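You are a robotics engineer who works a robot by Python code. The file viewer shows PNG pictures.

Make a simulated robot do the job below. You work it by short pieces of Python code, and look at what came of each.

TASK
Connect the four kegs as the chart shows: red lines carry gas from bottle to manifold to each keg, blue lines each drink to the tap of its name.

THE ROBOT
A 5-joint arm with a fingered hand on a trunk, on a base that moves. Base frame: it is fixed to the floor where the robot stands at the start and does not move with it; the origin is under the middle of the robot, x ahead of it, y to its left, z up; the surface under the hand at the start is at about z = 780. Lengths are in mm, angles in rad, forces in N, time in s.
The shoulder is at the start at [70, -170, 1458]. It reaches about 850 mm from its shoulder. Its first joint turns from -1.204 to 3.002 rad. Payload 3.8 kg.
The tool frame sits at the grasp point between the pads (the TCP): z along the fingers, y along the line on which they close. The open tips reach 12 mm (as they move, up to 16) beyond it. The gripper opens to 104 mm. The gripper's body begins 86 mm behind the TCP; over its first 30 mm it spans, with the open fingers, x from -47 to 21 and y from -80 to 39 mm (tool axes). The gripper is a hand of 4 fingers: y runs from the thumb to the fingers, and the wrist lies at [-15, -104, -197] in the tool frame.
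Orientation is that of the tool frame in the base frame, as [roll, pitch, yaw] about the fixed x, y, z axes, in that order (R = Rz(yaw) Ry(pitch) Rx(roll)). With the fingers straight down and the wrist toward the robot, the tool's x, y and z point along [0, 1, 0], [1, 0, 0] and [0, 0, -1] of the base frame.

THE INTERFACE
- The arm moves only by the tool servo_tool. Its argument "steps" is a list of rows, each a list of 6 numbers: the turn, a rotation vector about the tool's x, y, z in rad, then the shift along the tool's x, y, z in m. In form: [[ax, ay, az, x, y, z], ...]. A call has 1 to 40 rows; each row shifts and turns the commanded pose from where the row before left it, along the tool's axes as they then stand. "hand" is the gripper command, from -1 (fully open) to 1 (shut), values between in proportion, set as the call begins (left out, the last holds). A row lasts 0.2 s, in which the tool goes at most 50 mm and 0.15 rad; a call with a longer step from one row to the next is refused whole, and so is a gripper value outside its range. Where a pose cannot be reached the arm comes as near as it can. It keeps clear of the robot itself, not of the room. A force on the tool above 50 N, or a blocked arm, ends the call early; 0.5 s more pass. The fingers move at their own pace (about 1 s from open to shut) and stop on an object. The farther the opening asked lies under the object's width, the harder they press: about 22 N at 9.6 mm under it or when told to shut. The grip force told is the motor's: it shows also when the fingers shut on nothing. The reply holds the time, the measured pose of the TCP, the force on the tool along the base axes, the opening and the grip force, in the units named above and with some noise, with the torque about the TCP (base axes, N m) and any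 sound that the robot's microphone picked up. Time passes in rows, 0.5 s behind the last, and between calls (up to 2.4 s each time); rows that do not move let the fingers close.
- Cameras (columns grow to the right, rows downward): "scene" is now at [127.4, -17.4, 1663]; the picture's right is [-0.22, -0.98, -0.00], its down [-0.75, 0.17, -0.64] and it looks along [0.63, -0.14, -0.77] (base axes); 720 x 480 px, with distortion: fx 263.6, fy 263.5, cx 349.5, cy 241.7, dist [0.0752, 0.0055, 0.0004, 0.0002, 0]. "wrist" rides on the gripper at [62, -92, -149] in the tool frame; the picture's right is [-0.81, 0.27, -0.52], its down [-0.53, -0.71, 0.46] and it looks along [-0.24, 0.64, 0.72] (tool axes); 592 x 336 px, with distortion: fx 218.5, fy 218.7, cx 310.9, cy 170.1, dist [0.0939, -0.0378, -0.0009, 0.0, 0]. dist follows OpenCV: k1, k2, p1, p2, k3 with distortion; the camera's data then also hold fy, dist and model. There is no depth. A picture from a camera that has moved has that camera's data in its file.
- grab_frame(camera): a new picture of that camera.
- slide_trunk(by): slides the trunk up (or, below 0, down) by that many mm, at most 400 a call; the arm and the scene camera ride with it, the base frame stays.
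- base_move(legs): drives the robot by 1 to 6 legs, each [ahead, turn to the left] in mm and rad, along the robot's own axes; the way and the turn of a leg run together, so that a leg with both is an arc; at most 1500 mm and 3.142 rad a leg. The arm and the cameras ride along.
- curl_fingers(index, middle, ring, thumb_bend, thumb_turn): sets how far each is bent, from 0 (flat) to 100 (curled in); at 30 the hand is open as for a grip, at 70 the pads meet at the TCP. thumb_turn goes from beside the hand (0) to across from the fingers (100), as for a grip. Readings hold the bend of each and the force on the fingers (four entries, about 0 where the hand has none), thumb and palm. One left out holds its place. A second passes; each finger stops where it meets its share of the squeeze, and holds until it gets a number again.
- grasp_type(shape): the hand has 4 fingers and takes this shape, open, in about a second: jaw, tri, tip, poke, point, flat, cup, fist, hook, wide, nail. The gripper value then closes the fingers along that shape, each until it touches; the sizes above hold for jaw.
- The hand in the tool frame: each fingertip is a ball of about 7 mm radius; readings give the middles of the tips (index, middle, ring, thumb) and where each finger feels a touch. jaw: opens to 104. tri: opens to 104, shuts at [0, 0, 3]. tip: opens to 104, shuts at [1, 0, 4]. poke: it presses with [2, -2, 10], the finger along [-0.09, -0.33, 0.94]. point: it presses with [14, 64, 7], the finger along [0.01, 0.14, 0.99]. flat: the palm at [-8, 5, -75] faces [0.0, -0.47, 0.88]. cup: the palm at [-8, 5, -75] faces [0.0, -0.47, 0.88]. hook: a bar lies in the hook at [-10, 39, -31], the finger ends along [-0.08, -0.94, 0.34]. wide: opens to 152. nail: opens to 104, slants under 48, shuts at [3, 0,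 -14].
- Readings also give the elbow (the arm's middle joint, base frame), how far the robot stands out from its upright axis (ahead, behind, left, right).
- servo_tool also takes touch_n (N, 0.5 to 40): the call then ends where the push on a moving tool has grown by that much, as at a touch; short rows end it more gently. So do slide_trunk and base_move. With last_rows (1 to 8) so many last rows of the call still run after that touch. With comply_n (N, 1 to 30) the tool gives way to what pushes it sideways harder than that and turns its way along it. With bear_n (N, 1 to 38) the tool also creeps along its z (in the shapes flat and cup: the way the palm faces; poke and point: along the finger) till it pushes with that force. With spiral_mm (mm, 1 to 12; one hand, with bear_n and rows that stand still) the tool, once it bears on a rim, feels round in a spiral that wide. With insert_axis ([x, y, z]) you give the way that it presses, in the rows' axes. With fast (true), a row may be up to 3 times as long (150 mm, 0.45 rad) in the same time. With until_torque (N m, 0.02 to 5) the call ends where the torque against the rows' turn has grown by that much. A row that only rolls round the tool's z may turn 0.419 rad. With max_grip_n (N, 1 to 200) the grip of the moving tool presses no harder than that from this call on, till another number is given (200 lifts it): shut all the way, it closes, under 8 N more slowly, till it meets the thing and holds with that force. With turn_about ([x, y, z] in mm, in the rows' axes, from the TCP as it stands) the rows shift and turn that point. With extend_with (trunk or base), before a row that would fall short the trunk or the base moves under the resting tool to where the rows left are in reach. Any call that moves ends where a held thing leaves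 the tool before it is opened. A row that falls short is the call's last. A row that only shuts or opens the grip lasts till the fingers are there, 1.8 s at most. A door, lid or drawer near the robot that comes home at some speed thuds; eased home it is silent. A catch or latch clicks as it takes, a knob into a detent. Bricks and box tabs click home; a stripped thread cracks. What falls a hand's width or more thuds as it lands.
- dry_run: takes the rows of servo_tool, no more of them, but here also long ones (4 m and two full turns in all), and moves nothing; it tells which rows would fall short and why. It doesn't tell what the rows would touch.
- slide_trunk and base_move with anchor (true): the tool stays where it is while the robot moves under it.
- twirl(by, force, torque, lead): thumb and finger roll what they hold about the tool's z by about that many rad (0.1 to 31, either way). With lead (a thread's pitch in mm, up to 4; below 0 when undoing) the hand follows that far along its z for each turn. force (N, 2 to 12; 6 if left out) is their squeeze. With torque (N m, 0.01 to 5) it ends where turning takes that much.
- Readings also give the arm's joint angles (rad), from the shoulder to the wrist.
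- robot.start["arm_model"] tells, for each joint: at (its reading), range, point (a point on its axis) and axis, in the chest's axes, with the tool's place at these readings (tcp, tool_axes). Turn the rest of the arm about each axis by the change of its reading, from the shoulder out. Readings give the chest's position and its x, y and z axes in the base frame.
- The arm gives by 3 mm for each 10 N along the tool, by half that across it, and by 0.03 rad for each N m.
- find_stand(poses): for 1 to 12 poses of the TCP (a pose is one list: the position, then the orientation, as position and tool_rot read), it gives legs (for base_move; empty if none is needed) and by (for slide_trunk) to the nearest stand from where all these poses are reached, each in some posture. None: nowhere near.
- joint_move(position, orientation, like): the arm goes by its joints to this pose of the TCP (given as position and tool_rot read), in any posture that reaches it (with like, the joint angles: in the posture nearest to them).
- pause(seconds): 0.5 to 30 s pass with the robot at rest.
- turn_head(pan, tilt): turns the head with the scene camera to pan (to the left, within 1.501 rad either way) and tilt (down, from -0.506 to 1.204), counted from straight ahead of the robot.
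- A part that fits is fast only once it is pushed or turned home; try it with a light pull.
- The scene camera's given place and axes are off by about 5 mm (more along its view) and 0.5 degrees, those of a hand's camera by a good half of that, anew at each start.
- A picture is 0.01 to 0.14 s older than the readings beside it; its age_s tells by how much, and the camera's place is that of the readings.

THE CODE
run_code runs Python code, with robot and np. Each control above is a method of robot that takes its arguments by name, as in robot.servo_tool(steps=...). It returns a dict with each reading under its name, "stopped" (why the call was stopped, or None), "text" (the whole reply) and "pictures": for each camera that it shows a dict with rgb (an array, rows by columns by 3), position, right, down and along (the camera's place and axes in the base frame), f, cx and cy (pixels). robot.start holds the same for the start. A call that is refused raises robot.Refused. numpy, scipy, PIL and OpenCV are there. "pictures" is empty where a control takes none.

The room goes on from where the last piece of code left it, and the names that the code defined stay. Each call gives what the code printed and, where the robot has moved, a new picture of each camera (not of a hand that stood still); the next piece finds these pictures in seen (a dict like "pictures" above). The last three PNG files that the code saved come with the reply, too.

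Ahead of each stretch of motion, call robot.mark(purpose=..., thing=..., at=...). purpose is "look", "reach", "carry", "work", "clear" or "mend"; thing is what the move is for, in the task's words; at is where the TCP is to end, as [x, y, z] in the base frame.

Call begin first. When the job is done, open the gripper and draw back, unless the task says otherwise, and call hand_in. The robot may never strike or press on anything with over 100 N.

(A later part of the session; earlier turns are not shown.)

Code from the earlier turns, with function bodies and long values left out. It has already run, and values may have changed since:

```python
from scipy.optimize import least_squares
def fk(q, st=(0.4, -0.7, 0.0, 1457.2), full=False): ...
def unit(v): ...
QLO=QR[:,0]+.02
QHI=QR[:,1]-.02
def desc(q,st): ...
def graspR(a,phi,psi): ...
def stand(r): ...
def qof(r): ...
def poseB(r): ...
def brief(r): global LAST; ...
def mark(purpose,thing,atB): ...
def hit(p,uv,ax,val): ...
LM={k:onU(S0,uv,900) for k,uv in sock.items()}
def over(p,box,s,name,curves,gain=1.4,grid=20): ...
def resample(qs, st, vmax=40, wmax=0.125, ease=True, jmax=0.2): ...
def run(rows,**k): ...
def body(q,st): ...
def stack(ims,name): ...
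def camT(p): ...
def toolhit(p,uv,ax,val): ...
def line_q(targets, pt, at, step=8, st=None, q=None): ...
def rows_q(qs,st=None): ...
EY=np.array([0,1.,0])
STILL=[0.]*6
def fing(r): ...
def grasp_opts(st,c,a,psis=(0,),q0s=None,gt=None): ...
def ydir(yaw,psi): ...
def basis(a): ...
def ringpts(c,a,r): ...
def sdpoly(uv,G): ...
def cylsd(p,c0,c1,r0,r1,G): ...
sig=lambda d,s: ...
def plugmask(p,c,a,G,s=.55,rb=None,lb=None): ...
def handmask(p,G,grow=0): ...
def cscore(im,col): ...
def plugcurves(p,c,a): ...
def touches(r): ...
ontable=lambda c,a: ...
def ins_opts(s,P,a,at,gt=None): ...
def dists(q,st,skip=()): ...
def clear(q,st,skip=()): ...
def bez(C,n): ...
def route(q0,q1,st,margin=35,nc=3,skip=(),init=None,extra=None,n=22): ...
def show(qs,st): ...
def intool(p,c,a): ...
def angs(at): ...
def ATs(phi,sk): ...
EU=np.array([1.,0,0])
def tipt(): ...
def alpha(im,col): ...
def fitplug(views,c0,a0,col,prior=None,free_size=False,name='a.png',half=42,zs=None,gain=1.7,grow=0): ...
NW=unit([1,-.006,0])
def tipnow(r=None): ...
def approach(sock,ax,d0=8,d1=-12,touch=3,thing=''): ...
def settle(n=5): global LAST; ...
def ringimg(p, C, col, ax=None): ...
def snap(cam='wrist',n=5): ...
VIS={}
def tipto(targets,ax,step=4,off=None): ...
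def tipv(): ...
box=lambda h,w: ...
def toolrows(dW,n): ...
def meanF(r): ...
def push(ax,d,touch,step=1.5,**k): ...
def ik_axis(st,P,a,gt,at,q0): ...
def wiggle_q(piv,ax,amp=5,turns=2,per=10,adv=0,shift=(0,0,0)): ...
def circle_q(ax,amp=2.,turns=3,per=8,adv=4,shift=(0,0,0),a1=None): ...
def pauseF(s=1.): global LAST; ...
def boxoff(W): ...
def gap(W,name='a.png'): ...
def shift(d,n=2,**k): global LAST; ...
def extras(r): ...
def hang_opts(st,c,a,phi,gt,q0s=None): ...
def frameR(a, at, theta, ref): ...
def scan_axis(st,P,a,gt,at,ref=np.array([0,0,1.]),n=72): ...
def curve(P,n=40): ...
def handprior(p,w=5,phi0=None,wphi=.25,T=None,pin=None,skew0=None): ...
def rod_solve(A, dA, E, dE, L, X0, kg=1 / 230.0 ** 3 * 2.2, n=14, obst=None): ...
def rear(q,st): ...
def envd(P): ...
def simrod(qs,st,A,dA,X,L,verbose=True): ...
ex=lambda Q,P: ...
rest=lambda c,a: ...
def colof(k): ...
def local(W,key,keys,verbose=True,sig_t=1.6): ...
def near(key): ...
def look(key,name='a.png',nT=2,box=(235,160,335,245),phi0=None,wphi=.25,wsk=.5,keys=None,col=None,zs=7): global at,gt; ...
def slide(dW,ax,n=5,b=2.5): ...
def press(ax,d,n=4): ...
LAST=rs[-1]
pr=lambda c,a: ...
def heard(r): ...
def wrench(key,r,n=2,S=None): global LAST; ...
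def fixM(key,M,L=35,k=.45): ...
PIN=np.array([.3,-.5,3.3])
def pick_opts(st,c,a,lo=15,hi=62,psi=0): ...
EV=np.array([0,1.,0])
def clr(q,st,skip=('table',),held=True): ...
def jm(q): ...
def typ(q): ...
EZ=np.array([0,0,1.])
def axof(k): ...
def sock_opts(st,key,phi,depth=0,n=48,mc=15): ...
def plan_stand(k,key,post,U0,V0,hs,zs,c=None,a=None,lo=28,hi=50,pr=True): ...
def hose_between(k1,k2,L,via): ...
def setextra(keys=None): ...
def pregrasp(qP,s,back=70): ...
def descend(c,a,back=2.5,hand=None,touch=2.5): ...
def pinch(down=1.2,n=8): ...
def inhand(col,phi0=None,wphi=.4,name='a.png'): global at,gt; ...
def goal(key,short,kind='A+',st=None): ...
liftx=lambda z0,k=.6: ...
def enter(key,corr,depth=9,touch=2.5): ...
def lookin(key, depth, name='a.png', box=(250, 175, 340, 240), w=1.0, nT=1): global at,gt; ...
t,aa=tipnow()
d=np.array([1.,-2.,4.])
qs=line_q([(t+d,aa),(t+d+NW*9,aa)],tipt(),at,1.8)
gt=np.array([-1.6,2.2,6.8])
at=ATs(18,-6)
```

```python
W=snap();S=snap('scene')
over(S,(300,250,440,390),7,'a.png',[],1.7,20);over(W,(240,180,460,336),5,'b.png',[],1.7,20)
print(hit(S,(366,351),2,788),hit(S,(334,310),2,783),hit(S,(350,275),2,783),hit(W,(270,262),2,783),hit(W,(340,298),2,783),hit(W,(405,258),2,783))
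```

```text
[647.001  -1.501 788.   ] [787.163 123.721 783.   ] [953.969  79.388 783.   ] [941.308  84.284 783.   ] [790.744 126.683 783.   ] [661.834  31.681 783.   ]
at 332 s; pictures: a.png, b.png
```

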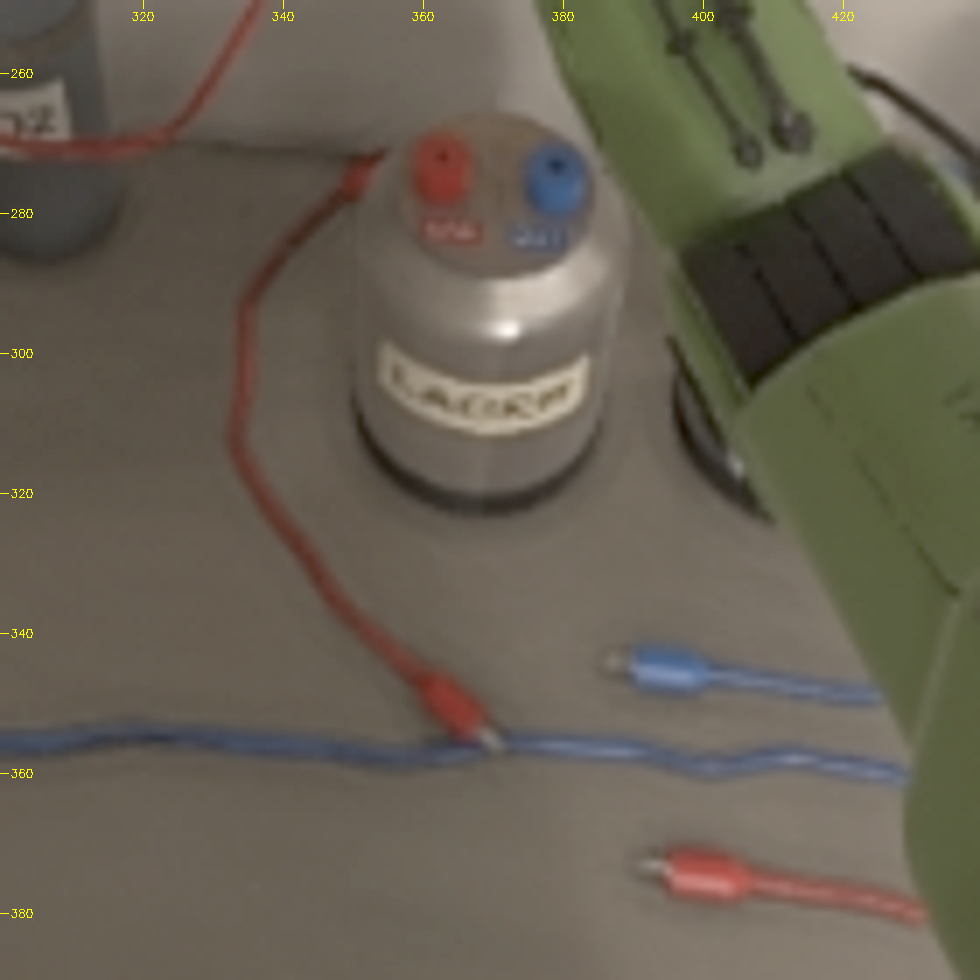

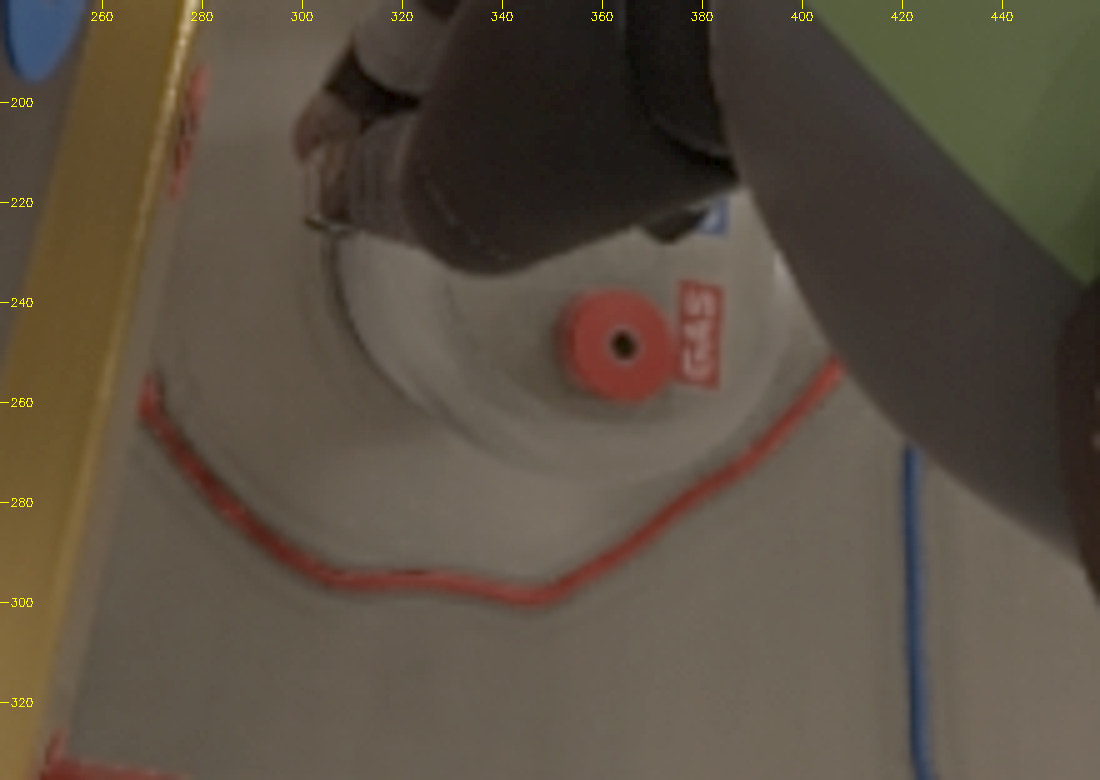

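```python
cF,aF=fitplug([S],(650,3,788),(-.6,-.8,0),'r',lambda c,a:[(c[2]-788.5)*3,a[2]*40],half=40,grow=-3);print(cF,aF)
for u in [(300,356),(340,356),(366,356.5),(400,359)]: print(hit(S,u,2,782.5).round())
st=stand(LAST);yF=graspR(-aF,0,0)[:,1];print(yF)
for q0 in ([0,0,1.3,-.5,.5],[-.3,.5,1.3,-.3,1.5],[.3,0,1.,-.8,0]):
    q,e=ik_axis(st,cF,yF,PIN,EY,q0);print(round(e,2),desc(q,st),angs(fk(q,st)[1].T@-aF),clear(q,st,('table',)))
for P_ in [(560,40,900),(520,-150,860),(510,-300,790)]:
  for q0 in ([0,0,1.3,-.5,.5],[-.3,.5,1.3,-.3,1.5]):
    q,e=ik_axis(st,np.array(P_,float),EU,PIN,EY,q0);print(P_,round(e,2),desc(q,st),angs(fk(q,st)[1].T@EV),clear(q,st,('table',)))
```

```text
[648.34    3.924 788.501] [-0.588 -0.809 -0.   ]
[614. 211. 782.]
[625.  82. 782.]
[632.  -2. 782.]
[ 635. -112.  782.]
[ 0.809 -0.588  0.   ]
62.39 q[-0.24  0.31  1.38 -0.67  1.55] y[ 0.85 -0.45 -0.27] z[-0.    0.5  -0.86] wr[564. -71. 987.] el[ 359. -212. 1127.] cam[615.   4. 975.] phi 24.0 skew 7.7 (50, 'kegL', 18)
62.39 q[-0.24  0.31  1.38 -0.67  1.55] y[ 0.85 -0.45 -0.27] z[-0.    0.5  -0.86] wr[564. -71. 987.] el[ 359. -212. 1127.] cam[615.   4. 975.] phi 24.0 skew 7.7 (50, 'kegL', 18)
62.39 q[-0.24  0.31  1.38 -0.67  1.55] y[ 0.85 -0.45 -0.27] z[-0.    0.5  -0.86] wr[564. -71. 987.] el[ 359. -212. 1127.] cam[615.   4. 975.] phi 24.0 skew 7.7 (50, 'kegL', 18)
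(560, 40, 900) 0.0 q[-0.59  0.27  1.89 -0.44  1.17] y[1. 0. 0.] z[-0.    0.59 -0.81] wr[ 456.  -90. 1053.] el[ 265. -273. 1160.] cam[ 469.    1. 1060.] phi 35.9 skew 0.0 (95, 'self', 0)
(560, 40, 900) 0.0 q[-0.59  0.27  1.89 -0.44  1.17] y[1. 0. 0.] z[-0.    0.59 -0.81] wr[ 456.  -90. 1053.] el[ 265. -273. 1160.] cam[ 468.    1. 1060.] phi 35.9 skew 0.0 (95, 'self', 0)
(520, -150, 860) 0.0 q[-0.68  0.48  1.03  0.9   1.68] y[ 1.  0. -0.] z[-0.    0.9  -0.43] wr[ 416. -337.  933.] el[ 302. -329. 1195.] cam[ 429. -260.  982.] phi 64.2 skew 0.0 (122, 'self', 0)
(520, -150, 860) 0.0 q[-0.68  0.48  1.03  0.9   1.68] y[ 1.  0. -0.] z[-0.    0.9  -0.43] wr[ 416. -337.  933.] el[ 302. -329. 1195.] cam[ 428. -260.  982.] phi 64.2 skew 0.0 (122, 'self', 0)
(510, -300, 790) 0.0 q[-0.65  0.55  0.69  0.83  1.45] y[ 1. -0.  0.] z[-0.    0.59 -0.81] wr[ 406. -430.  943.] el[ 325. -336. 1200.] cam[ 419. -340.  949.] phi 36.0 skew -0.0 (130, 'self', 0)
(510, -300, 790) 0.0 q[-0.65  0.55  0.69  0.83  1.45] y[ 1.  0. -0.] z[-0.    0.59 -0.81] wr[ 406. -430.  943.] el[ 325. -336. 1200.] cam[ 419. -340.  949.] phi 36.0 skew 0.0 (130, 'self', 0)
at 332 s; pictures: a.png
```

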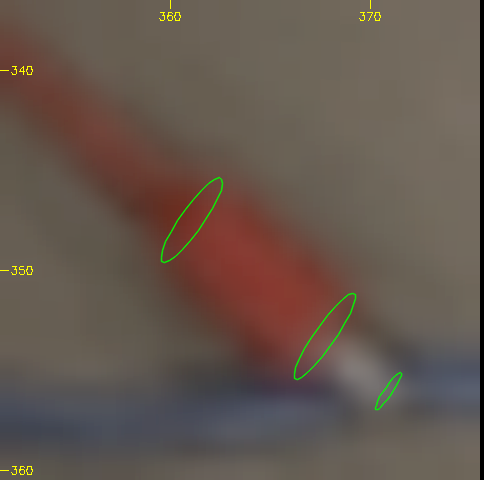

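```python
for z in (1350,1448):
  for h in np.arange(-.3,1.5,.1):
    s=(st[0],st[1],h,z)
    for ph,q in pick_opts(s,cF,-aF,-40,50): print(z,round(h,2),round(ph),q.round(2),clear(q,s,('table',))[:2])
print('tip first')
for V0 in (-18,-150,-300):
 for z in (1250,1350,1448):
  for h in np.arange(-.3,1.8,.1):
    s=(st[0],V0,h,z)
    for ph,q in pick_opts(s,cF,aF,-10,50): print(V0,z,round(h,2),round(ph),q.round(2),clear(q,s,('table',))[:2])
```

```text
1350 0.0 48 [-0.17 -0.3   1.42 -0.27  0.71] (-54, 'self')
1350 1.2 -30 [-0.24  0.55  1.58 -1.92  1.63] (43, 'kegL')
1350 1.2 -3 [-0.57  0.63  1.86 -1.56  2.11] (62, 'kegL')
1350 1.3 5 [-0.76  0.7   1.9  -1.41  2.41] (68, 'kegL')
1350 1.4 8 [-0.9   0.73  1.9  -1.32  2.63] (74, 'kegL')
1448 -0.2 43 [ 0.13 -0.34  0.63  0.14  0.59] (-19, 'self')
1448 -0.1 45 [ 0.1  -0.27  0.68  0.19  0.73] (-13, 'self')
1448 1.4 -5 [-0.55  0.54  1.43 -1.29  2.2 ] (58, 'kegL')
tip first
at 332 s; pictures: none, as the robot has not moved
```

```python
def go(qs,st=None,**k):
    rows=rows_q(qs,st);d=robot.dry_run(steps=rows[:40])['text']
    if not d.startswith('every row'): print('DRY',d[:300]);raise SystemExit
    return run(rows,**k)
def travel(q1,margin=40,vmax=42,wmax=.135,jmax=.16,q0=None,extra=None,skip=(),init=None,pre=None):
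    st=stand(LAST);q0=qof(LAST) if q0 is None else q0
    if pre is not None: q0=pre[-1]
    qs=resample(route(q0,q1,st,margin=margin,extra=extra,skip=skip,init=init),st,vmax=vmax,wmax=wmax,jmax=jmax)
    if pre is not None: qs=np.vstack([pre[:-1],qs])
    print(len(qs)-1,'rows',[fk(q,st)[0].round().astype(int).tolist() for q in qs[::4]],[clear(q,st,skip)[:2] for q in qs[::4]],min(clear(q,st,skip)[0] for q in qs[4:-3]) if len(qs)>8 else '');return qs
st=stand(LAST);sD=(st[0],st[1],1.38,st[3])
for h in (1.34,1.36,1.38,1.4,1.44): print(h,[(round(p),q.round(2)) for p,q in pick_opts((st[0],st[1],h,st[3]),cF,-aF,-40,50)])
sD=(st[0],st[1],1.42,st[3]);ph,qD=max(pick_opts(sD,cF,-aF,-40,50),key=lambda o:o[0])
qpre=ik_axis(sD,cF+EZ*65,yF,PIN,EY,qD);print(qpre);qpre=qpre[0]
qs=travel(qpre)
```

```text
1.34 [(-35, array([-0.16,  0.49,  1.06, -1.59,  1.67])), (-11, array([-0.46,  0.52,  1.4 , -1.36,  2.06]))]
1.36 [(-39, array([-0.12,  0.49,  0.97, -1.61,  1.63])), (-9, array([-0.47,  0.53,  1.4 , -1.35,  2.09]))]
1.38 [(-7, array([-0.53,  0.53,  1.43, -1.29,  2.17]))]
1.4 [(-5, array([-0.55,  0.54,  1.43, -1.29,  2.2 ]))]
1.44 [(-2, array([-0.62,  0.54,  1.45, -1.22,  2.31]))]
(array([-0.799,  0.677,  1.76 , -1.324,  2.488]), np.float64(2.8601524617324207e-13))
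15 rows [[893, 3, 1090], [795, -66, 1043], [680, -147, 960], [590, -259, 885]] [(-7, 'gasbar'), (42, 'kegL'), (46, 'kegC'), (84, 'table')] 38
at 332 s; pictures: none, as the robot has not moved
```

```python
mark('mend','fallen red line',cF+EZ*65)
r=go(qs,hand=0.45)
r=robot.base_move(legs=[[0,sD[2]-stand(LAST)[2]]]);brief(r)
W=snap();c,a=fitplug([W],cF,aF,'r',lambda c,a:[(c[2]-788.5)*3,a[2]*40],half=40,grow=-3);print(c,a,fitplug.cost)
```

```text
t=335.4 stop=None P=[ 541.7 -321.   855.8] F=[ 0.7  0.2 -0.8] T=[0.03 0.01 0.02] w=27.9 gf=0.1 q=[-0.801  0.677  1.758 -1.312  2.485] st=[ 164.383  -18.629    0.702 1447.9  ]
    ["joints allow a turn about the tool's z of: [0.0, 0.0]"]
t=337.8 stop=None P=[647.5   7.4 855.6] F=[-0.5  0.4 -0.6] T=[ 0.01 -0.01  0.03] w=27.9 gf=0.1 q=[-0.799  0.677  1.758 -1.316  2.484] st=[ 164.793  -18.678    1.428 1447.9  ]
[649.056   5.971 788.499] [-0.588 -0.809 -0.002] 4.01778181852066
at 338 s; pictures: scene, wrist, a.png
```

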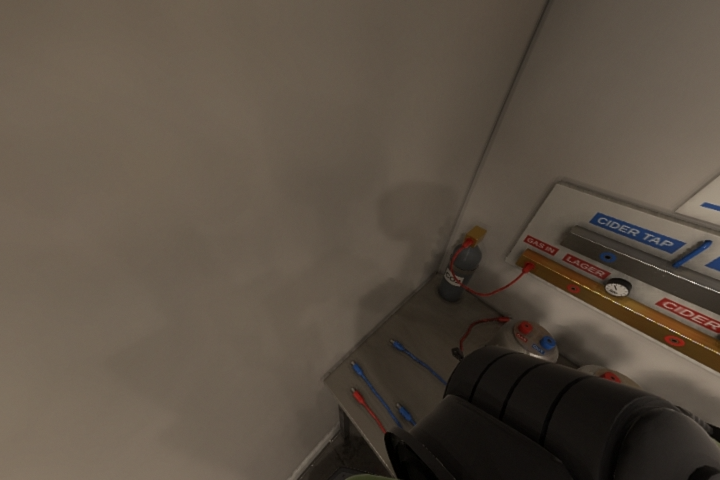

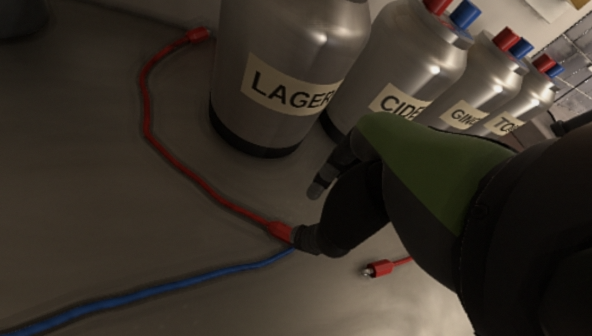

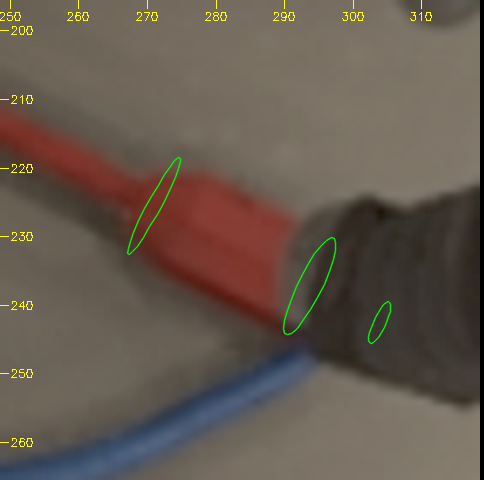

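```python
cF,aF=c,a
r=descend(cF-aF*6+yF*4,-aF,back=0)
W=snap();c,a=fitplug([W],cF,aF,'r',lambda c,a:[(c[2]-788.5)*3,a[2]*40],half=40,grow=-3);print(c,a,intool(W,c,a))
```

```text
t=339.1 stop=None P=[657.5   8.  802.9] F=[-0.1  0.2 -0.2] T=[-0.02  0.01 -0.05] w=27.9 gf=0.1 q=[-0.614  0.576  1.482 -1.25   2.302] st=[ 164.816  -18.07     1.427 1447.9  ]
    ["joints allow a turn about the tool's z of: [0.0, 0.0]"]
t=340.8 stop=stopped in row 6: the force on the tool changed by as much as was asked; the commanded pose now lies on the row's line, as far along as the tool got P=[655.2   8.2 791.8] F=[-0.  -0.5  0.5] T=[-0.02 -0.01  0.  ] w=28.3 gf=0.0 q=[-0.581  0.557  1.429 -1.243  2.26 ] st=[ 164.681  -18.591    1.427 1447.8  ]
    ['touch: [[3.0, 24.0, 12.1], -, -, -]', "joints allow a turn about the tool's z of: [0.0, 0.0]", "stopped in row 6: the force on the tool changed by as much as was asked; the commanded pose now lies on the row's line, as far along as the tool got"]
   pinch point [654.9   8.6 788.5] tips [array([672.8,  -3.9, 787.8]), array([637.9,  21.2, 788.9])] phi -2.0 skew 0.2 y [ 0.81  -0.586 -0.001]
   tips [[0.7, 21.3, 4.0], [-8.2, -3.9, -48.3], [-25.3, -7.2, -55.5], [0.5, -21.7, 2.9]] forces [0.5, 0.1, 0.1, 0.0, 0.2, 0.1] bend [59.0, 93.0, 95.0, 59.0, 100.0]
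[647.549   5.181 788.499] [-0.592 -0.806 -0.002] (array([-5.147, -4.729,  4.062]), array([-0.999, -0.007,  0.036]))
at 341 s; pictures: scene, wrist, a.png
```

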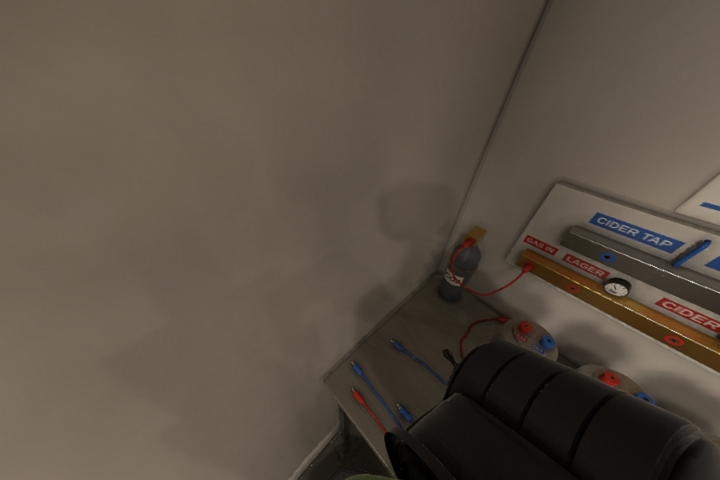

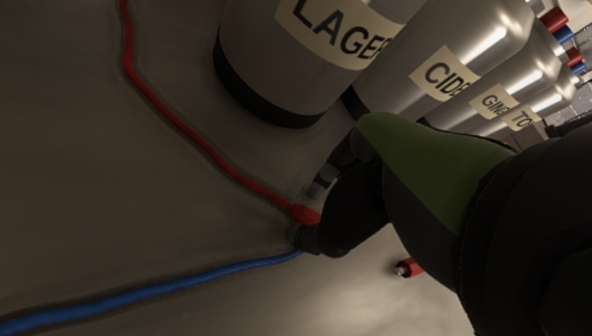

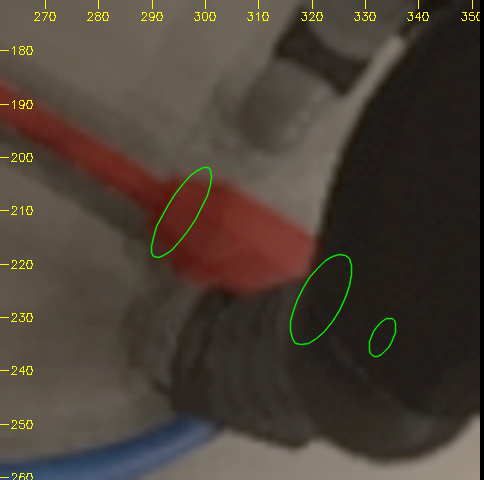

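```python
r=robot.servo_tool(steps=[STILL]*8,hand=1.0);brief(r);fing(r)
gt=np.array([-5.,-1,4]);at=np.array([-1.,0,0.03]);T=touches(LAST)
W=snap();over(W,(250,170,350,260),8,'a.png',[],1.9,10);
```

```text
t=342.9 stop=None P=[656.1   7.7 791.8] F=[ 0.   0.  -0.7] T=[-0.03 -0.    0.01] w=10.8 gf=21.7 q=[-0.572  0.555  1.424 -1.251  2.251] st=[ 164.742  -18.281    1.427 1447.9  ]
    ['mean force: [-0.28, 0.02, 1.11]', 'touch: [[0.8, 8.1, 4.1], -, -, [0.3, -8.3, 3.7]]', "joints allow a turn about the tool's z of: [0.0, 0.0]"]
   tips [[1.5, 12.5, 4.4], [-7.8, -3.4, -56.3], [-24.8, -6.3, -64.6], [-0.3, -12.2, 3.1]] forces [20.9, 0.0, 0.0, 0.0, 20.4, 0.1] bend [66.0, 100.0, 100.0, 66.0, 100.0]
at 343 s; pictures: scene, wrist, a.png
```

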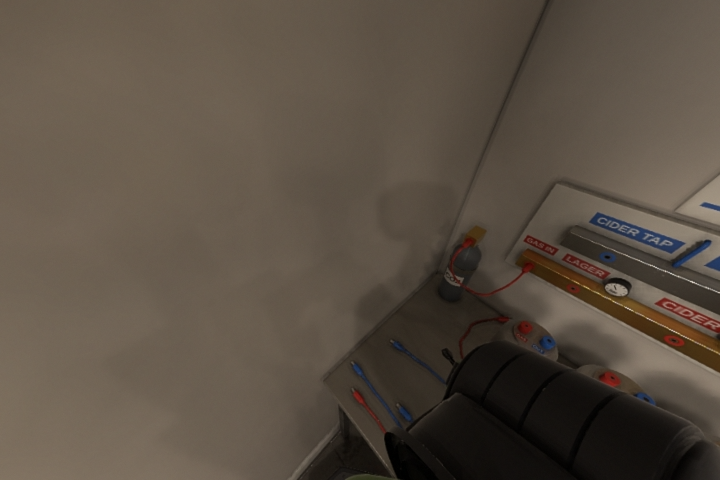

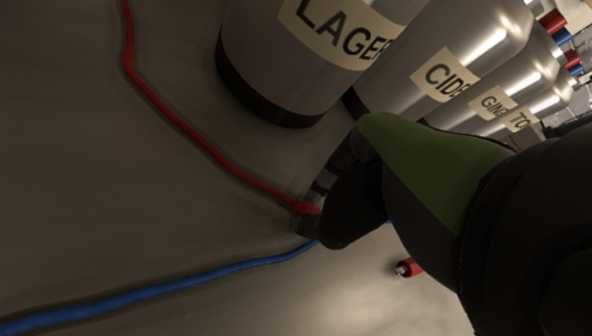

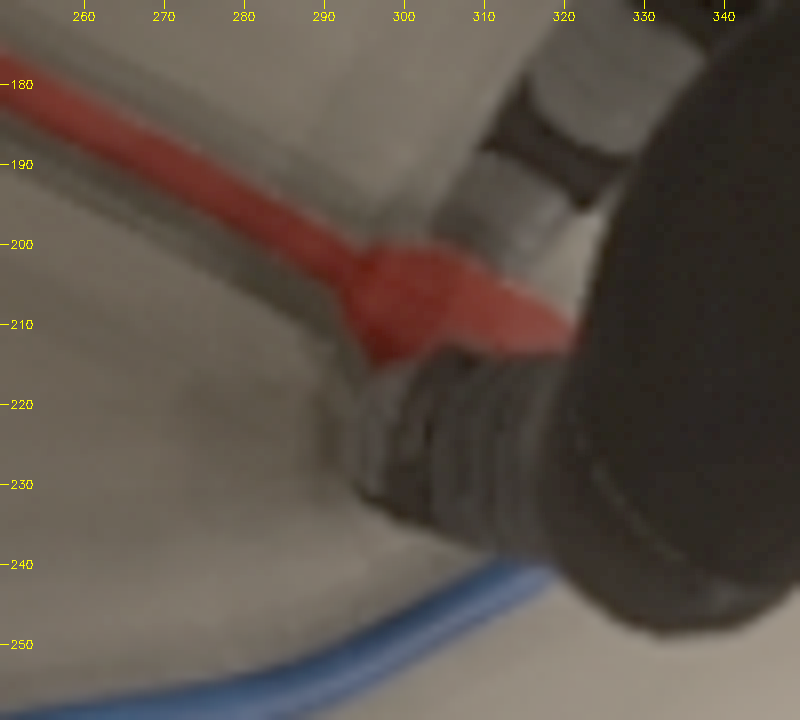

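```python
st=stand(LAST)
for P_ in [(500,210,1215),(540,160,1215)]:
    for q in scan_axis(st,np.array(P_,float),EZ,gt,at,ref=EU): print(P_,desc(q,st),clear(q,st))
s2=(st[0],st[1],.72,st[3])
for P_,a_ in [((535,-120,1150),(0,-.5,.87)),((530,-250,1000),(0,-.87,.5)),((527,-380,800),(0,-1,-.1)),((527,-330,800),(0,-1,-.1))]:
    for q in scan_axis(s2,np.array(P_,float),unit(a_),gt,at,ref=EU): print(P_,desc(q,s2),clear(q,s2))
```

```text
(500, 210, 1215) q[-1.06  1.82  1.58  1.72 -1.09] y[-0.47 -0.88 -0.  ] z[-0.88  0.47  0.03] wr[ 726.  206. 1219.] el[ 681.   66. 1463.] cam[ 676.  219. 1143.] (67, 'x0', 23)
(535, -120, 1150) q[-0.83  0.84  1.46  1.77 -1.06] y[-0.89  0.4   0.23] z[0.46 0.75 0.47] wr[ 534. -318. 1041.] el[ 386. -387. 1274.] cam[ 546. -237. 1000.] (161, 'self', 0)
(530, -250, 1000) q[-0.91  0.93  2.36 -1.7   1.28] y[ 0.98 -0.11 -0.18] z[-0.21 -0.51 -0.83] wr[ 472. -144. 1192.] el[ 402. -398. 1301.] cam[ 473. -105. 1109.] (146, 'self', 29)
(527, -380, 800) q[-0.93  0.76  1.22  0.01  1.41] y[ 0.98  0.02 -0.2 ] z[-0.2   0.07 -0.98] wr[ 466. -406. 1017.] el[ 348. -393. 1276.] cam[ 468. -325.  972.] (3, 'table', 27)
(527, -330, 800) q[-0.92  0.73  1.38 -0.16  1.38] y[ 0.98  0.02 -0.2 ] z[-0.2   0.07 -0.98] wr[ 466. -356. 1017.] el[ 342. -390. 1271.] cam[ 468. -275.  972.] (3, 'table', 27)
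at 343 s; pictures: none, as the robot has not moved
```

```python
def ik_soft(st,P,a,gt,at,q0,wa=25,wq=8):
    q0=np.array(q0,float)
    def f(q):
        p,R=fk(q,st);return np.r_[p+R@gt-P,wa*(R@at-unit(a)),wq*(q-q0)]
    return least_squares(f,np.clip(q0,QLO+.1,QHI-.1),bounds=(QLO+.08,QHI-.08)).x
q=qof(LAST);W1=[q]
for P_,e_ in [((635,25,850),(.6,.75,-.2)),((590,70,980),(.7,.5,-.5)),((545,130,1110),(.5,.5,-.7)),((520,180,1170),(.1,.6,-.8))]:
    q=ik_soft(st,np.array(P_,float),-unit(e_),gt,at,q);W1.append(q);print(P_,desc(q,st),'exit',-(fk(q,st)[1]@at).round(2),clear(q,st))
print('after turn',fk(q,s2)[0],-(fk(q,s2)[1]@at).round(2),clear(q,s2));W2=[q]
for P_,e_ in [((545,-120,1100),(0,.6,-.8)),((530,-220,980),(0,.8,-.6)),((527,-300,860),(0,.95,-.3)),((527,-330,802),(0,1,0))]:
    q=ik_soft(s2,np.array(P_,float),-unit(e_),gt,at,q);W2.append(q);print(P_,desc(q,s2),'exit',-(fk(q,s2)[1]@at).round(2),clear(q,s2))
```

```text
(635, 25, 850) q[-0.51  0.57  1.63 -1.69  2.14] y[ 0.8  -0.59  0.13] z[-0.02 -0.24 -0.97] wr[ 550.  125. 1034.] el[ 508. -113. 1185.] cam[605. 166. 974.] exit [ 0.6   0.78 -0.17] (46, 'table', 27)
(590, 70, 980) q[-0.74  0.75  2.27 -1.91  2.26] y[ 0.91 -0.41  0.08] z[ 0.07 -0.06 -1.  ] wr[ 479.  114. 1171.] el[ 549. -152. 1244.] cam[ 525.  177. 1122.] exit [0.41 0.91 0.01] (138, 'x0', 16)
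(545, 130, 1110) q[-0.47  0.72  2.41 -1.91  0.29] y[ 0.4   0.82 -0.4 ] z[ 0.43 -0.56 -0.71] wr[ 462.  175. 1240.] el[ 550.  -94. 1206.] cam[ 426.  166. 1156.] exit [-0.82  0.12 -0.56] (120, 'lwall', 28)
(520, 180, 1170) q[-0.24  0.62  2.41 -1.91 -0.01] y[ 0.21  0.91 -0.35] z[ 0.53 -0.41 -0.74] wr[ 457.  217. 1274.] el[ 534.  -39. 1173.] cam[ 422.  206. 1190.] exit [-0.84 -0.02 -0.55] (51, 'lwall', 15)
after turn [ 636.112  -92.593 1082.169] [-0.65  0.53 -0.55] (139, 'self', 0)
(545, -120, 1100) q[-0.39  0.57  2.41 -1.91  0.07] y[ 0.75  0.49 -0.45] z[-0.01 -0.67 -0.74] wr[ 514.  -44. 1242.] el[ 390. -291. 1173.] cam[ 471.  -28. 1162.] exit [-0.66  0.58 -0.48] (126, 'self', 23)
(530, -220, 980) q[-0.6   0.66  2.22 -1.91  0.83] y[ 0.92 -0.14 -0.36] z[-0.37 -0.58 -0.72] wr[ 511.  -96. 1168.] el[ 370. -340. 1210.] cam[ 496.  -64. 1084.] exit [-0.1   0.82 -0.57] (143, 'self', 0)
(527, -300, 860) q[-0.79  0.69  1.82 -1.22  1.09] y[ 0.94 -0.15 -0.3 ] z[-0.33 -0.43 -0.84] wr[ 496. -206. 1064.] el[ 347. -371. 1242.] cam[ 492. -160.  984.] exit [ 0.01  0.9  -0.43] (51, 'table', 27)
(527, -330, 802) q[-0.87  0.7   1.51 -0.56  1.27] y[ 0.97 -0.06 -0.24] z[-0.24 -0.15 -0.96] wr[ 476. -303. 1021.] el[ 340. -383. 1259.] cam[ 477. -235.  959.] exit [ 0.03  0.99 -0.13] (-1, 'table', 27)
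at 343 s; pictures: none, as the robot has not moved
```

```python
s2=(st[0],st[1],.95,st[3])
q=qof(LAST);W1=[q]
for P_,e_ in [((645,12,830),(.6,.8,-.05)),((625,50,920),(.55,.8,-.2))]:
    q=ik_soft(st,np.array(P_,float),-unit(e_),gt,at,q);W1.append(q);print(P_,desc(q,st),'exit',-(fk(q,st)[1]@at).round(2),clear(q,st))
print('after turn',fk(q,s2)[0],-(fk(q,s2)[1]@at).round(2),clear(q,s2));W2=[q]
for P_,e_ in [((580,-130,1020),(.4,.85,-.3)),((550,-110,1110),(-.1,.9,-.4)),((535,-190,1000),(-.05,.9,-.4)),((527,-260,870),(0,.95,-.3)),((527,-290,802),(0,1,0))]:
    q=ik_soft(s2,np.array(P_,float),-unit(e_),gt,at,q);W2.append(q);print(P_,desc(q,s2),'exit',-(fk(q,s2)[1]@at).round(2),clear(q,s2))
```

```text
(645, 12, 830) q[-0.61  0.59  1.61 -1.47  2.26] y[ 0.81 -0.59  0.07] z[ 0.01 -0.1  -1.  ] wr[ 553.   84. 1024.] el[ 510. -136. 1200.] cam[609. 134. 971.] exit [ 0.59  0.81 -0.04] (29, 'table', 27)
(625, 50, 920) q[-0.57  0.65  1.91 -1.91  2.12] y[ 0.84 -0.51  0.16] z[ 0.04 -0.24 -0.97] wr[ 525.  144. 1100.] el[ 528. -122. 1203.] cam[ 579.  189. 1041.] exit [ 0.54  0.83 -0.16] (86, 'kegL', 18)
after turn [ 610.108 -166.542  922.904] [ 0.86  0.49 -0.16] (112, 'kegC', 18)
(580, -130, 1020) q[-0.8   0.88  2.41 -1.91  1.81] y[ 0.93 -0.38  0.05] z[-0.06 -0.27 -0.96] wr[ 493.  -45. 1209.] el[ 477. -322. 1276.] cam[ 531.    5. 1142.] exit [ 0.38  0.89 -0.25] (133, 'self', 29)
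(550, -110, 1110) q[-0.63  0.78  2.41 -1.91  0.33] y[ 0.71  0.49 -0.51] z[ 0.11 -0.79 -0.6 ] wr[ 504.  -13. 1221.] el[ 468. -296. 1236.] cam[ 464.  -17. 1138.] exit [-0.7   0.4  -0.59] (132, 'self', 29)
(535, -190, 1000) q[-0.9   0.81  2.36 -1.86  1.25] y[ 0.97 -0.05 -0.23] z[-0.21 -0.61 -0.76] wr[ 478.  -70. 1184.] el[ 448. -337. 1279.] cam[ 472.  -39. 1097.] exit [-0.1   0.81 -0.58] (132, 'self', 29)
(527, -260, 870) q[-0.99  0.72  1.89 -1.2   1.43] y[ 0.95 -0.13 -0.27] z[-0.3  -0.41 -0.86] wr[ 489. -172. 1076.] el[ 411. -351. 1284.] cam[ 486. -124.  997.] exit [ 0.01  0.91 -0.41] (61, 'table', 27)
(527, -290, 802) q[-1.    0.67  1.52 -0.56  1.51] y[ 0.95 -0.06 -0.3 ] z[-0.3  -0.14 -0.94] wr[ 489. -266. 1024.] el[ 395. -351. 1279.] cam[ 488. -197.  963.] exit [ 0.02  0.99 -0.12] (0, 'table', 27)
at 343 s; pictures: none, as the robot has not moved
```

```python
q=qof(LAST);W1=[q]
for P_,e_ in [((645,12,830),(.6,.8,-.05)),((615,70,915),(.55,.8,-.2))]:
    q=ik_soft(st,np.array(P_,float),-unit(e_),gt,at,q);W1.append(q)
def through(Wq,n=100):
    from scipy.interpolate import PchipInterpolator
    Wq=np.array(Wq);s=np.r_[0,np.cumsum(np.linalg.norm(np.diff(Wq,axis=0),axis=1))];return PchipInterpolator(s,Wq)(np.linspace(0,s[-1],n))
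qs=resample(through(W1),st,vmax=28,wmax=.1,jmax=.14);show(qs,st)
mark('mend','fallen red line',(590,-190,915))
r=go(qs);fing(r)
r=robot.base_move(legs=[[0,.85-stand(LAST)[2]]]);brief(r);fing(r)
S=snap('scene');over(S,(300,250,500,420),5,'a.png',[],1.7,20);
```

```text
7 rows (-12, 'table', 27, 0) [[655, 8, 792], [649, 15, 832], [634, 42, 877], [621, 69, 912]]
t=344.6 stop=None P=[619.6  74.1 918.9] F=[ 0.9  0.8 -0.5] T=[-0.02  0.02  0.02] w=10.8 gf=21.5 q=[-0.518  0.618  1.908 -1.911  2.1  ] st=[ 164.755  -18.38     1.427 1447.9  ]
    ['touch: [[1.0, 7.8, 3.3], -, -, [0.5, -7.7, 3.1]]', "joints allow a turn about the tool's z of: [0.0, 0.0]"]
   tips [[1.5, 12.5, 4.4], [-8.0, -2.7, -57.8], [-25.2, -4.8, -65.2], [-0.3, -12.2, 3.1]] forces [20.4, 0.1, 0.0, 0.1, 20.4, 0.0] bend [66.0, 100.0, 100.0, 66.0, 100.0]
t=346.9 stop=None P=[ 592.8 -194.7  918. ] F=[ 0.2  0.  -0.9] T=[-0.01 -0.   -0.01] w=10.7 gf=21.9 q=[-0.518  0.616  1.906 -1.909  2.1  ] st=[ 164.829  -18.169    0.837 1447.9  ]
    ['touch: [[0.4, 8.8, 2.4], -, -, [0.5, -8.6, 2.9]]']
   tips [[1.5, 12.5, 4.4], [-8.0, -2.7, -57.8], [-25.2, -4.8, -65.2], [-0.3, -12.2, 3.1]] forces [20.2, 0.1, 0.0, 0.0, 20.1, 0.1] bend [66.0, 100.0, 100.0, 66.0, 100.0]
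at 347 s; pictures: scene, wrist, a.png
```

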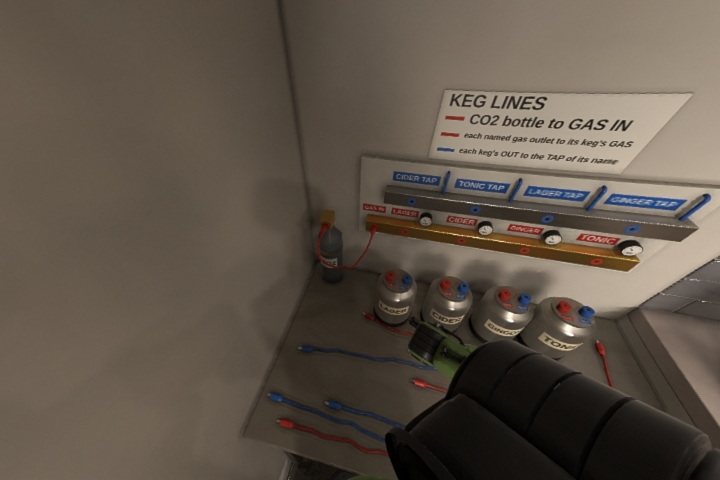

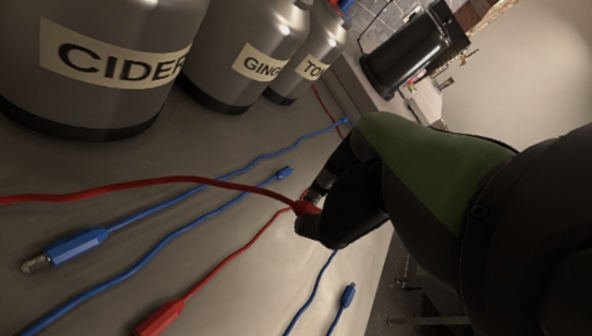

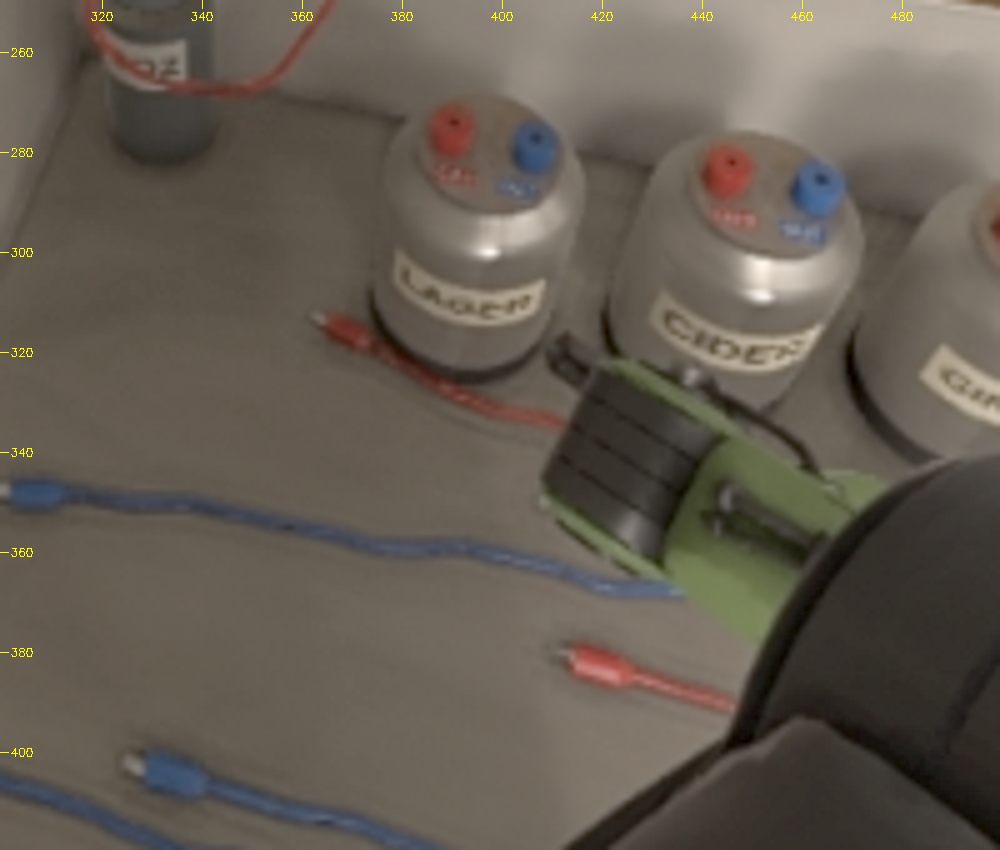

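```python
print(hit(S,(369,316),2,788))
st=stand(LAST);q=qof(LAST);W2=[q]
for P_,e_ in [((570,-160,1010),(.3,.85,-.4)),((535,-110,1100),(-.2,.75,-.6)),((530,-190,1000),(-.1,.85,-.5)),((527,-260,870),(0,.95,-.3)),((527,-285,806),(0,1,0))]:
    q=ik_soft(st,np.array(P_,float),-unit(e_),gt,at,q);W2.append(q);print(P_,desc(q,st),'exit',-(fk(q,st)[1]@at).round(2),clear(q,st))
qs=resample(through(W2[:3]),st,vmax=25,wmax=.11,jmax=.14);show(qs,st)
r=go(qs);fing(r)
S=snap('scene');over(S,(300,250,500,420),5,'a.png',[],1.7,20);
```

```text
[765.325  75.44  788.   ]
(570, -160, 1010) q[-0.7   0.8   2.37 -1.91  1.54] y[ 0.93 -0.36 -0.03] z[-0.15 -0.32 -0.93] wr[ 501.  -66. 1204.] el[ 432. -339. 1249.] cam[ 531.  -19. 1131.] exit [ 0.33  0.88 -0.33] (137, 'self', 29)
(535, -110, 1100) q[-0.51  0.63  2.41 -1.91  0.18] y[ 0.72  0.49 -0.5 ] z[ 0.01 -0.73 -0.69] wr[ 505.  -25. 1227.] el[ 415. -294. 1194.] cam[ 460.  -16. 1147.] exit [-0.7   0.51 -0.5 ] (119, 'self', 23)
(530, -190, 1000) q[-0.73  0.72  2.35 -1.91  0.95] y[ 0.95 -0.02 -0.33] z[-0.27 -0.61 -0.74] wr[ 488.  -72. 1189.] el[ 405. -340. 1239.] cam[ 473.  -41. 1104.] exit [-0.17  0.81 -0.56] (127, 'self', 29)
(527, -260, 870) q[-0.87  0.69  1.9  -1.27  1.23] y[ 0.95 -0.13 -0.29] z[-0.32 -0.42 -0.85] wr[ 493. -170. 1075.] el[ 377. -358. 1255.] cam[ 489. -123.  997.] exit [ 0.    0.91 -0.42] (61, 'table', 27)
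(527, -285, 806) q[-0.92  0.68  1.59 -0.64  1.38] y[ 0.96 -0.05 -0.27] z[-0.28 -0.14 -0.95] wr[ 483. -260. 1027.] el[ 367. -366. 1265.] cam[ 482. -192.  966.] exit [ 0.02  0.99 -0.12] (4, 'table', 27)
20 rows (112, 'table', 27, 0) [[594, -194, 919], [596, -186, 944], [591, -173, 974], [582, -160, 998], [573, -155, 1012], [568, -157, 1016], [565, -157, 1020], [564, -153, 1024], [565, -144, 1027], [569, -124, 1030], [571, -110, 1031]]
t=351.2 stop=None P=[ 570.7 -111.3 1029.6] F=[-0.4 -0.1 -0.2] T=[-0.01 -0.   -0.01] w=10.7 gf=21.6 q=[-0.508  0.634  2.409 -1.906  0.185] st=[ 164.768  -18.48     0.838 1447.9  ]
    ['touch: [[0.8, 8.3, 2.2], -, -, [-0.4, -7.4, 2.6]]', "joints allow a turn about the tool's z of: [0.0, 0.0]"]
   tips [[1.5, 12.5, 4.4], [-8.3, -2.5, -58.0], [-25.2, -4.8, -65.2], [-0.3, -12.2, 3.1]] forces [20.3, 0.1, 0.0, 0.1, 20.2, 0.0] bend [66.0, 100.0, 100.0, 66.0, 100.0]
at 352 s; pictures: scene, wrist, a.png
```

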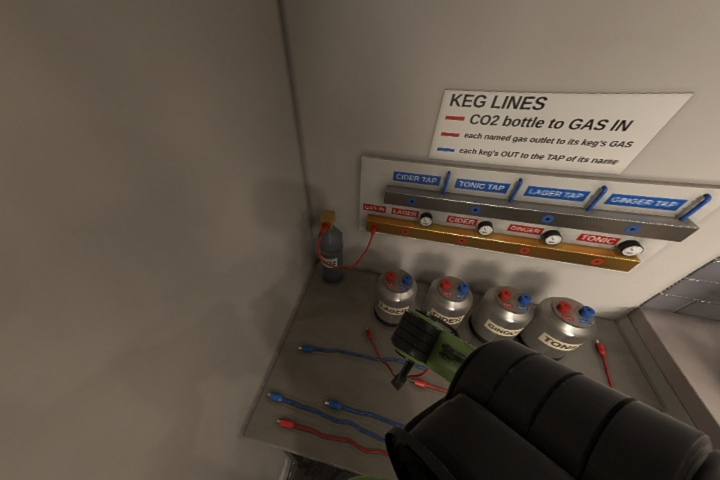

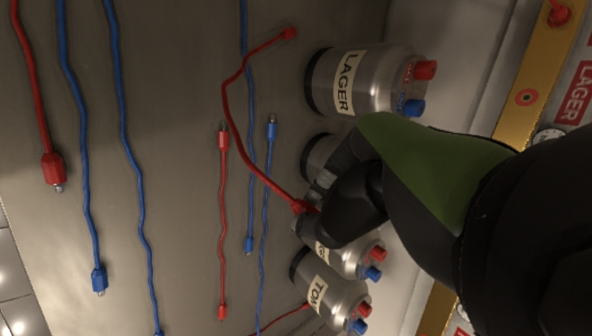

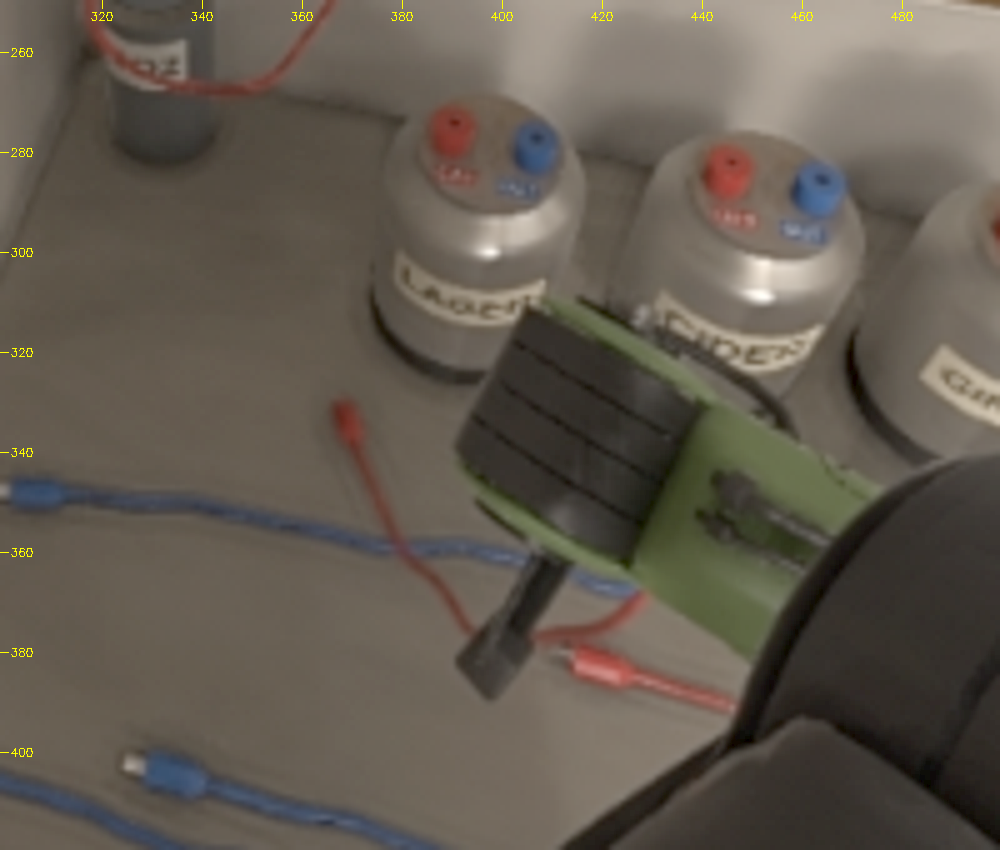

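```python
q=qof(LAST);W2=[q]
for P_,e_ in [((545,-200,960),(0,.85,-.5)),((528,-270,860),(.2,.93,-.3)),((520,-300,803),(.3,.95,0))]:
    q=ik_soft(st,np.array(P_,float),-unit(e_),gt,at,q,wq=4);W2.append(q);print(P_,desc(q,st),'exit',-(fk(q,st)[1]@at).round(2),clr(q,st,()),fk(q,st)[0].round())
qs=resample(through(W2),st,vmax=25,wmax=.12,jmax=.15);show(qs,st)
r=go(qs);fing(r)
S=snap('scene');over(S,(300,250,500,420),5,'a.png',[],1.7,20);
```

```text
(545, -200, 960) q[-0.71  0.7   2.19 -1.79  1.09] y[ 0.95 -0.15 -0.27] z[-0.31 -0.54 -0.78] wr[ 508.  -83. 1151.] el[ 402. -335. 1232.] cam[ 503.  -48. 1066.] exit [-0.02  0.84 -0.54] (147, 'self', 0) [ 547. -194.  960.]
(528, -270, 860) q[-0.9   0.71  1.86 -1.19  1.48] y[ 0.93 -0.28 -0.22] z[-0.3  -0.3  -0.91] wr[ 490. -191. 1069.] el[ 378. -364. 1265.] cam[ 502. -138.  994.] exit [ 0.2   0.92 -0.33] (89, 'table', 18) [ 531. -264.  862.]
(520, -300, 803) q[-0.96  0.68  1.54 -0.59  1.69] y[ 0.92 -0.3  -0.26] z[-0.26  0.02 -0.96] wr[ 475. -282. 1024.] el[ 364. -370. 1272.] cam[ 497. -212.  970.] exit [ 0.31  0.95 -0.03] (36, 'table', 18) [ 523. -296.  806.]
18 rows (3, 'table', 27, 18) [[571, -111, 1030], [565, -123, 1020], [560, -141, 1003], [554, -166, 981], [545, -202, 954], [537, -231, 917], [532, -256, 877], [530, -276, 842], [525, -292, 816], [523, -296, 806]]
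t=356.2 stop=None P=[ 523.7 -293.7  807.2] F=[-0.1  0.4  0.6] T=[ 0.01 -0.02  0.  ] w=9.6 gf=22.0 q=[-0.955  0.682  1.55  -0.597  1.693] st=[ 164.768  -18.48     0.838 1447.9  ]
    ['touch: [[0.1, 7.7, 3.3], -, -, [-0.9, -8.1, 3.7]]', "joints allow a turn about the tool's z of: [0.0, -0.349]"]
   tips [[1.2, 11.1, 4.3], [-8.0, -1.9, -59.2], [-24.5, -4.1, -65.6], [-2.2, -12.2, 3.4]] forces [20.1, 0.1, 0.0, 0.1, 20.1, 0.0] bend [67.0, 100.0, 100.0, 66.0, 100.0]
at 357 s; pictures: scene, wrist, a.png
```

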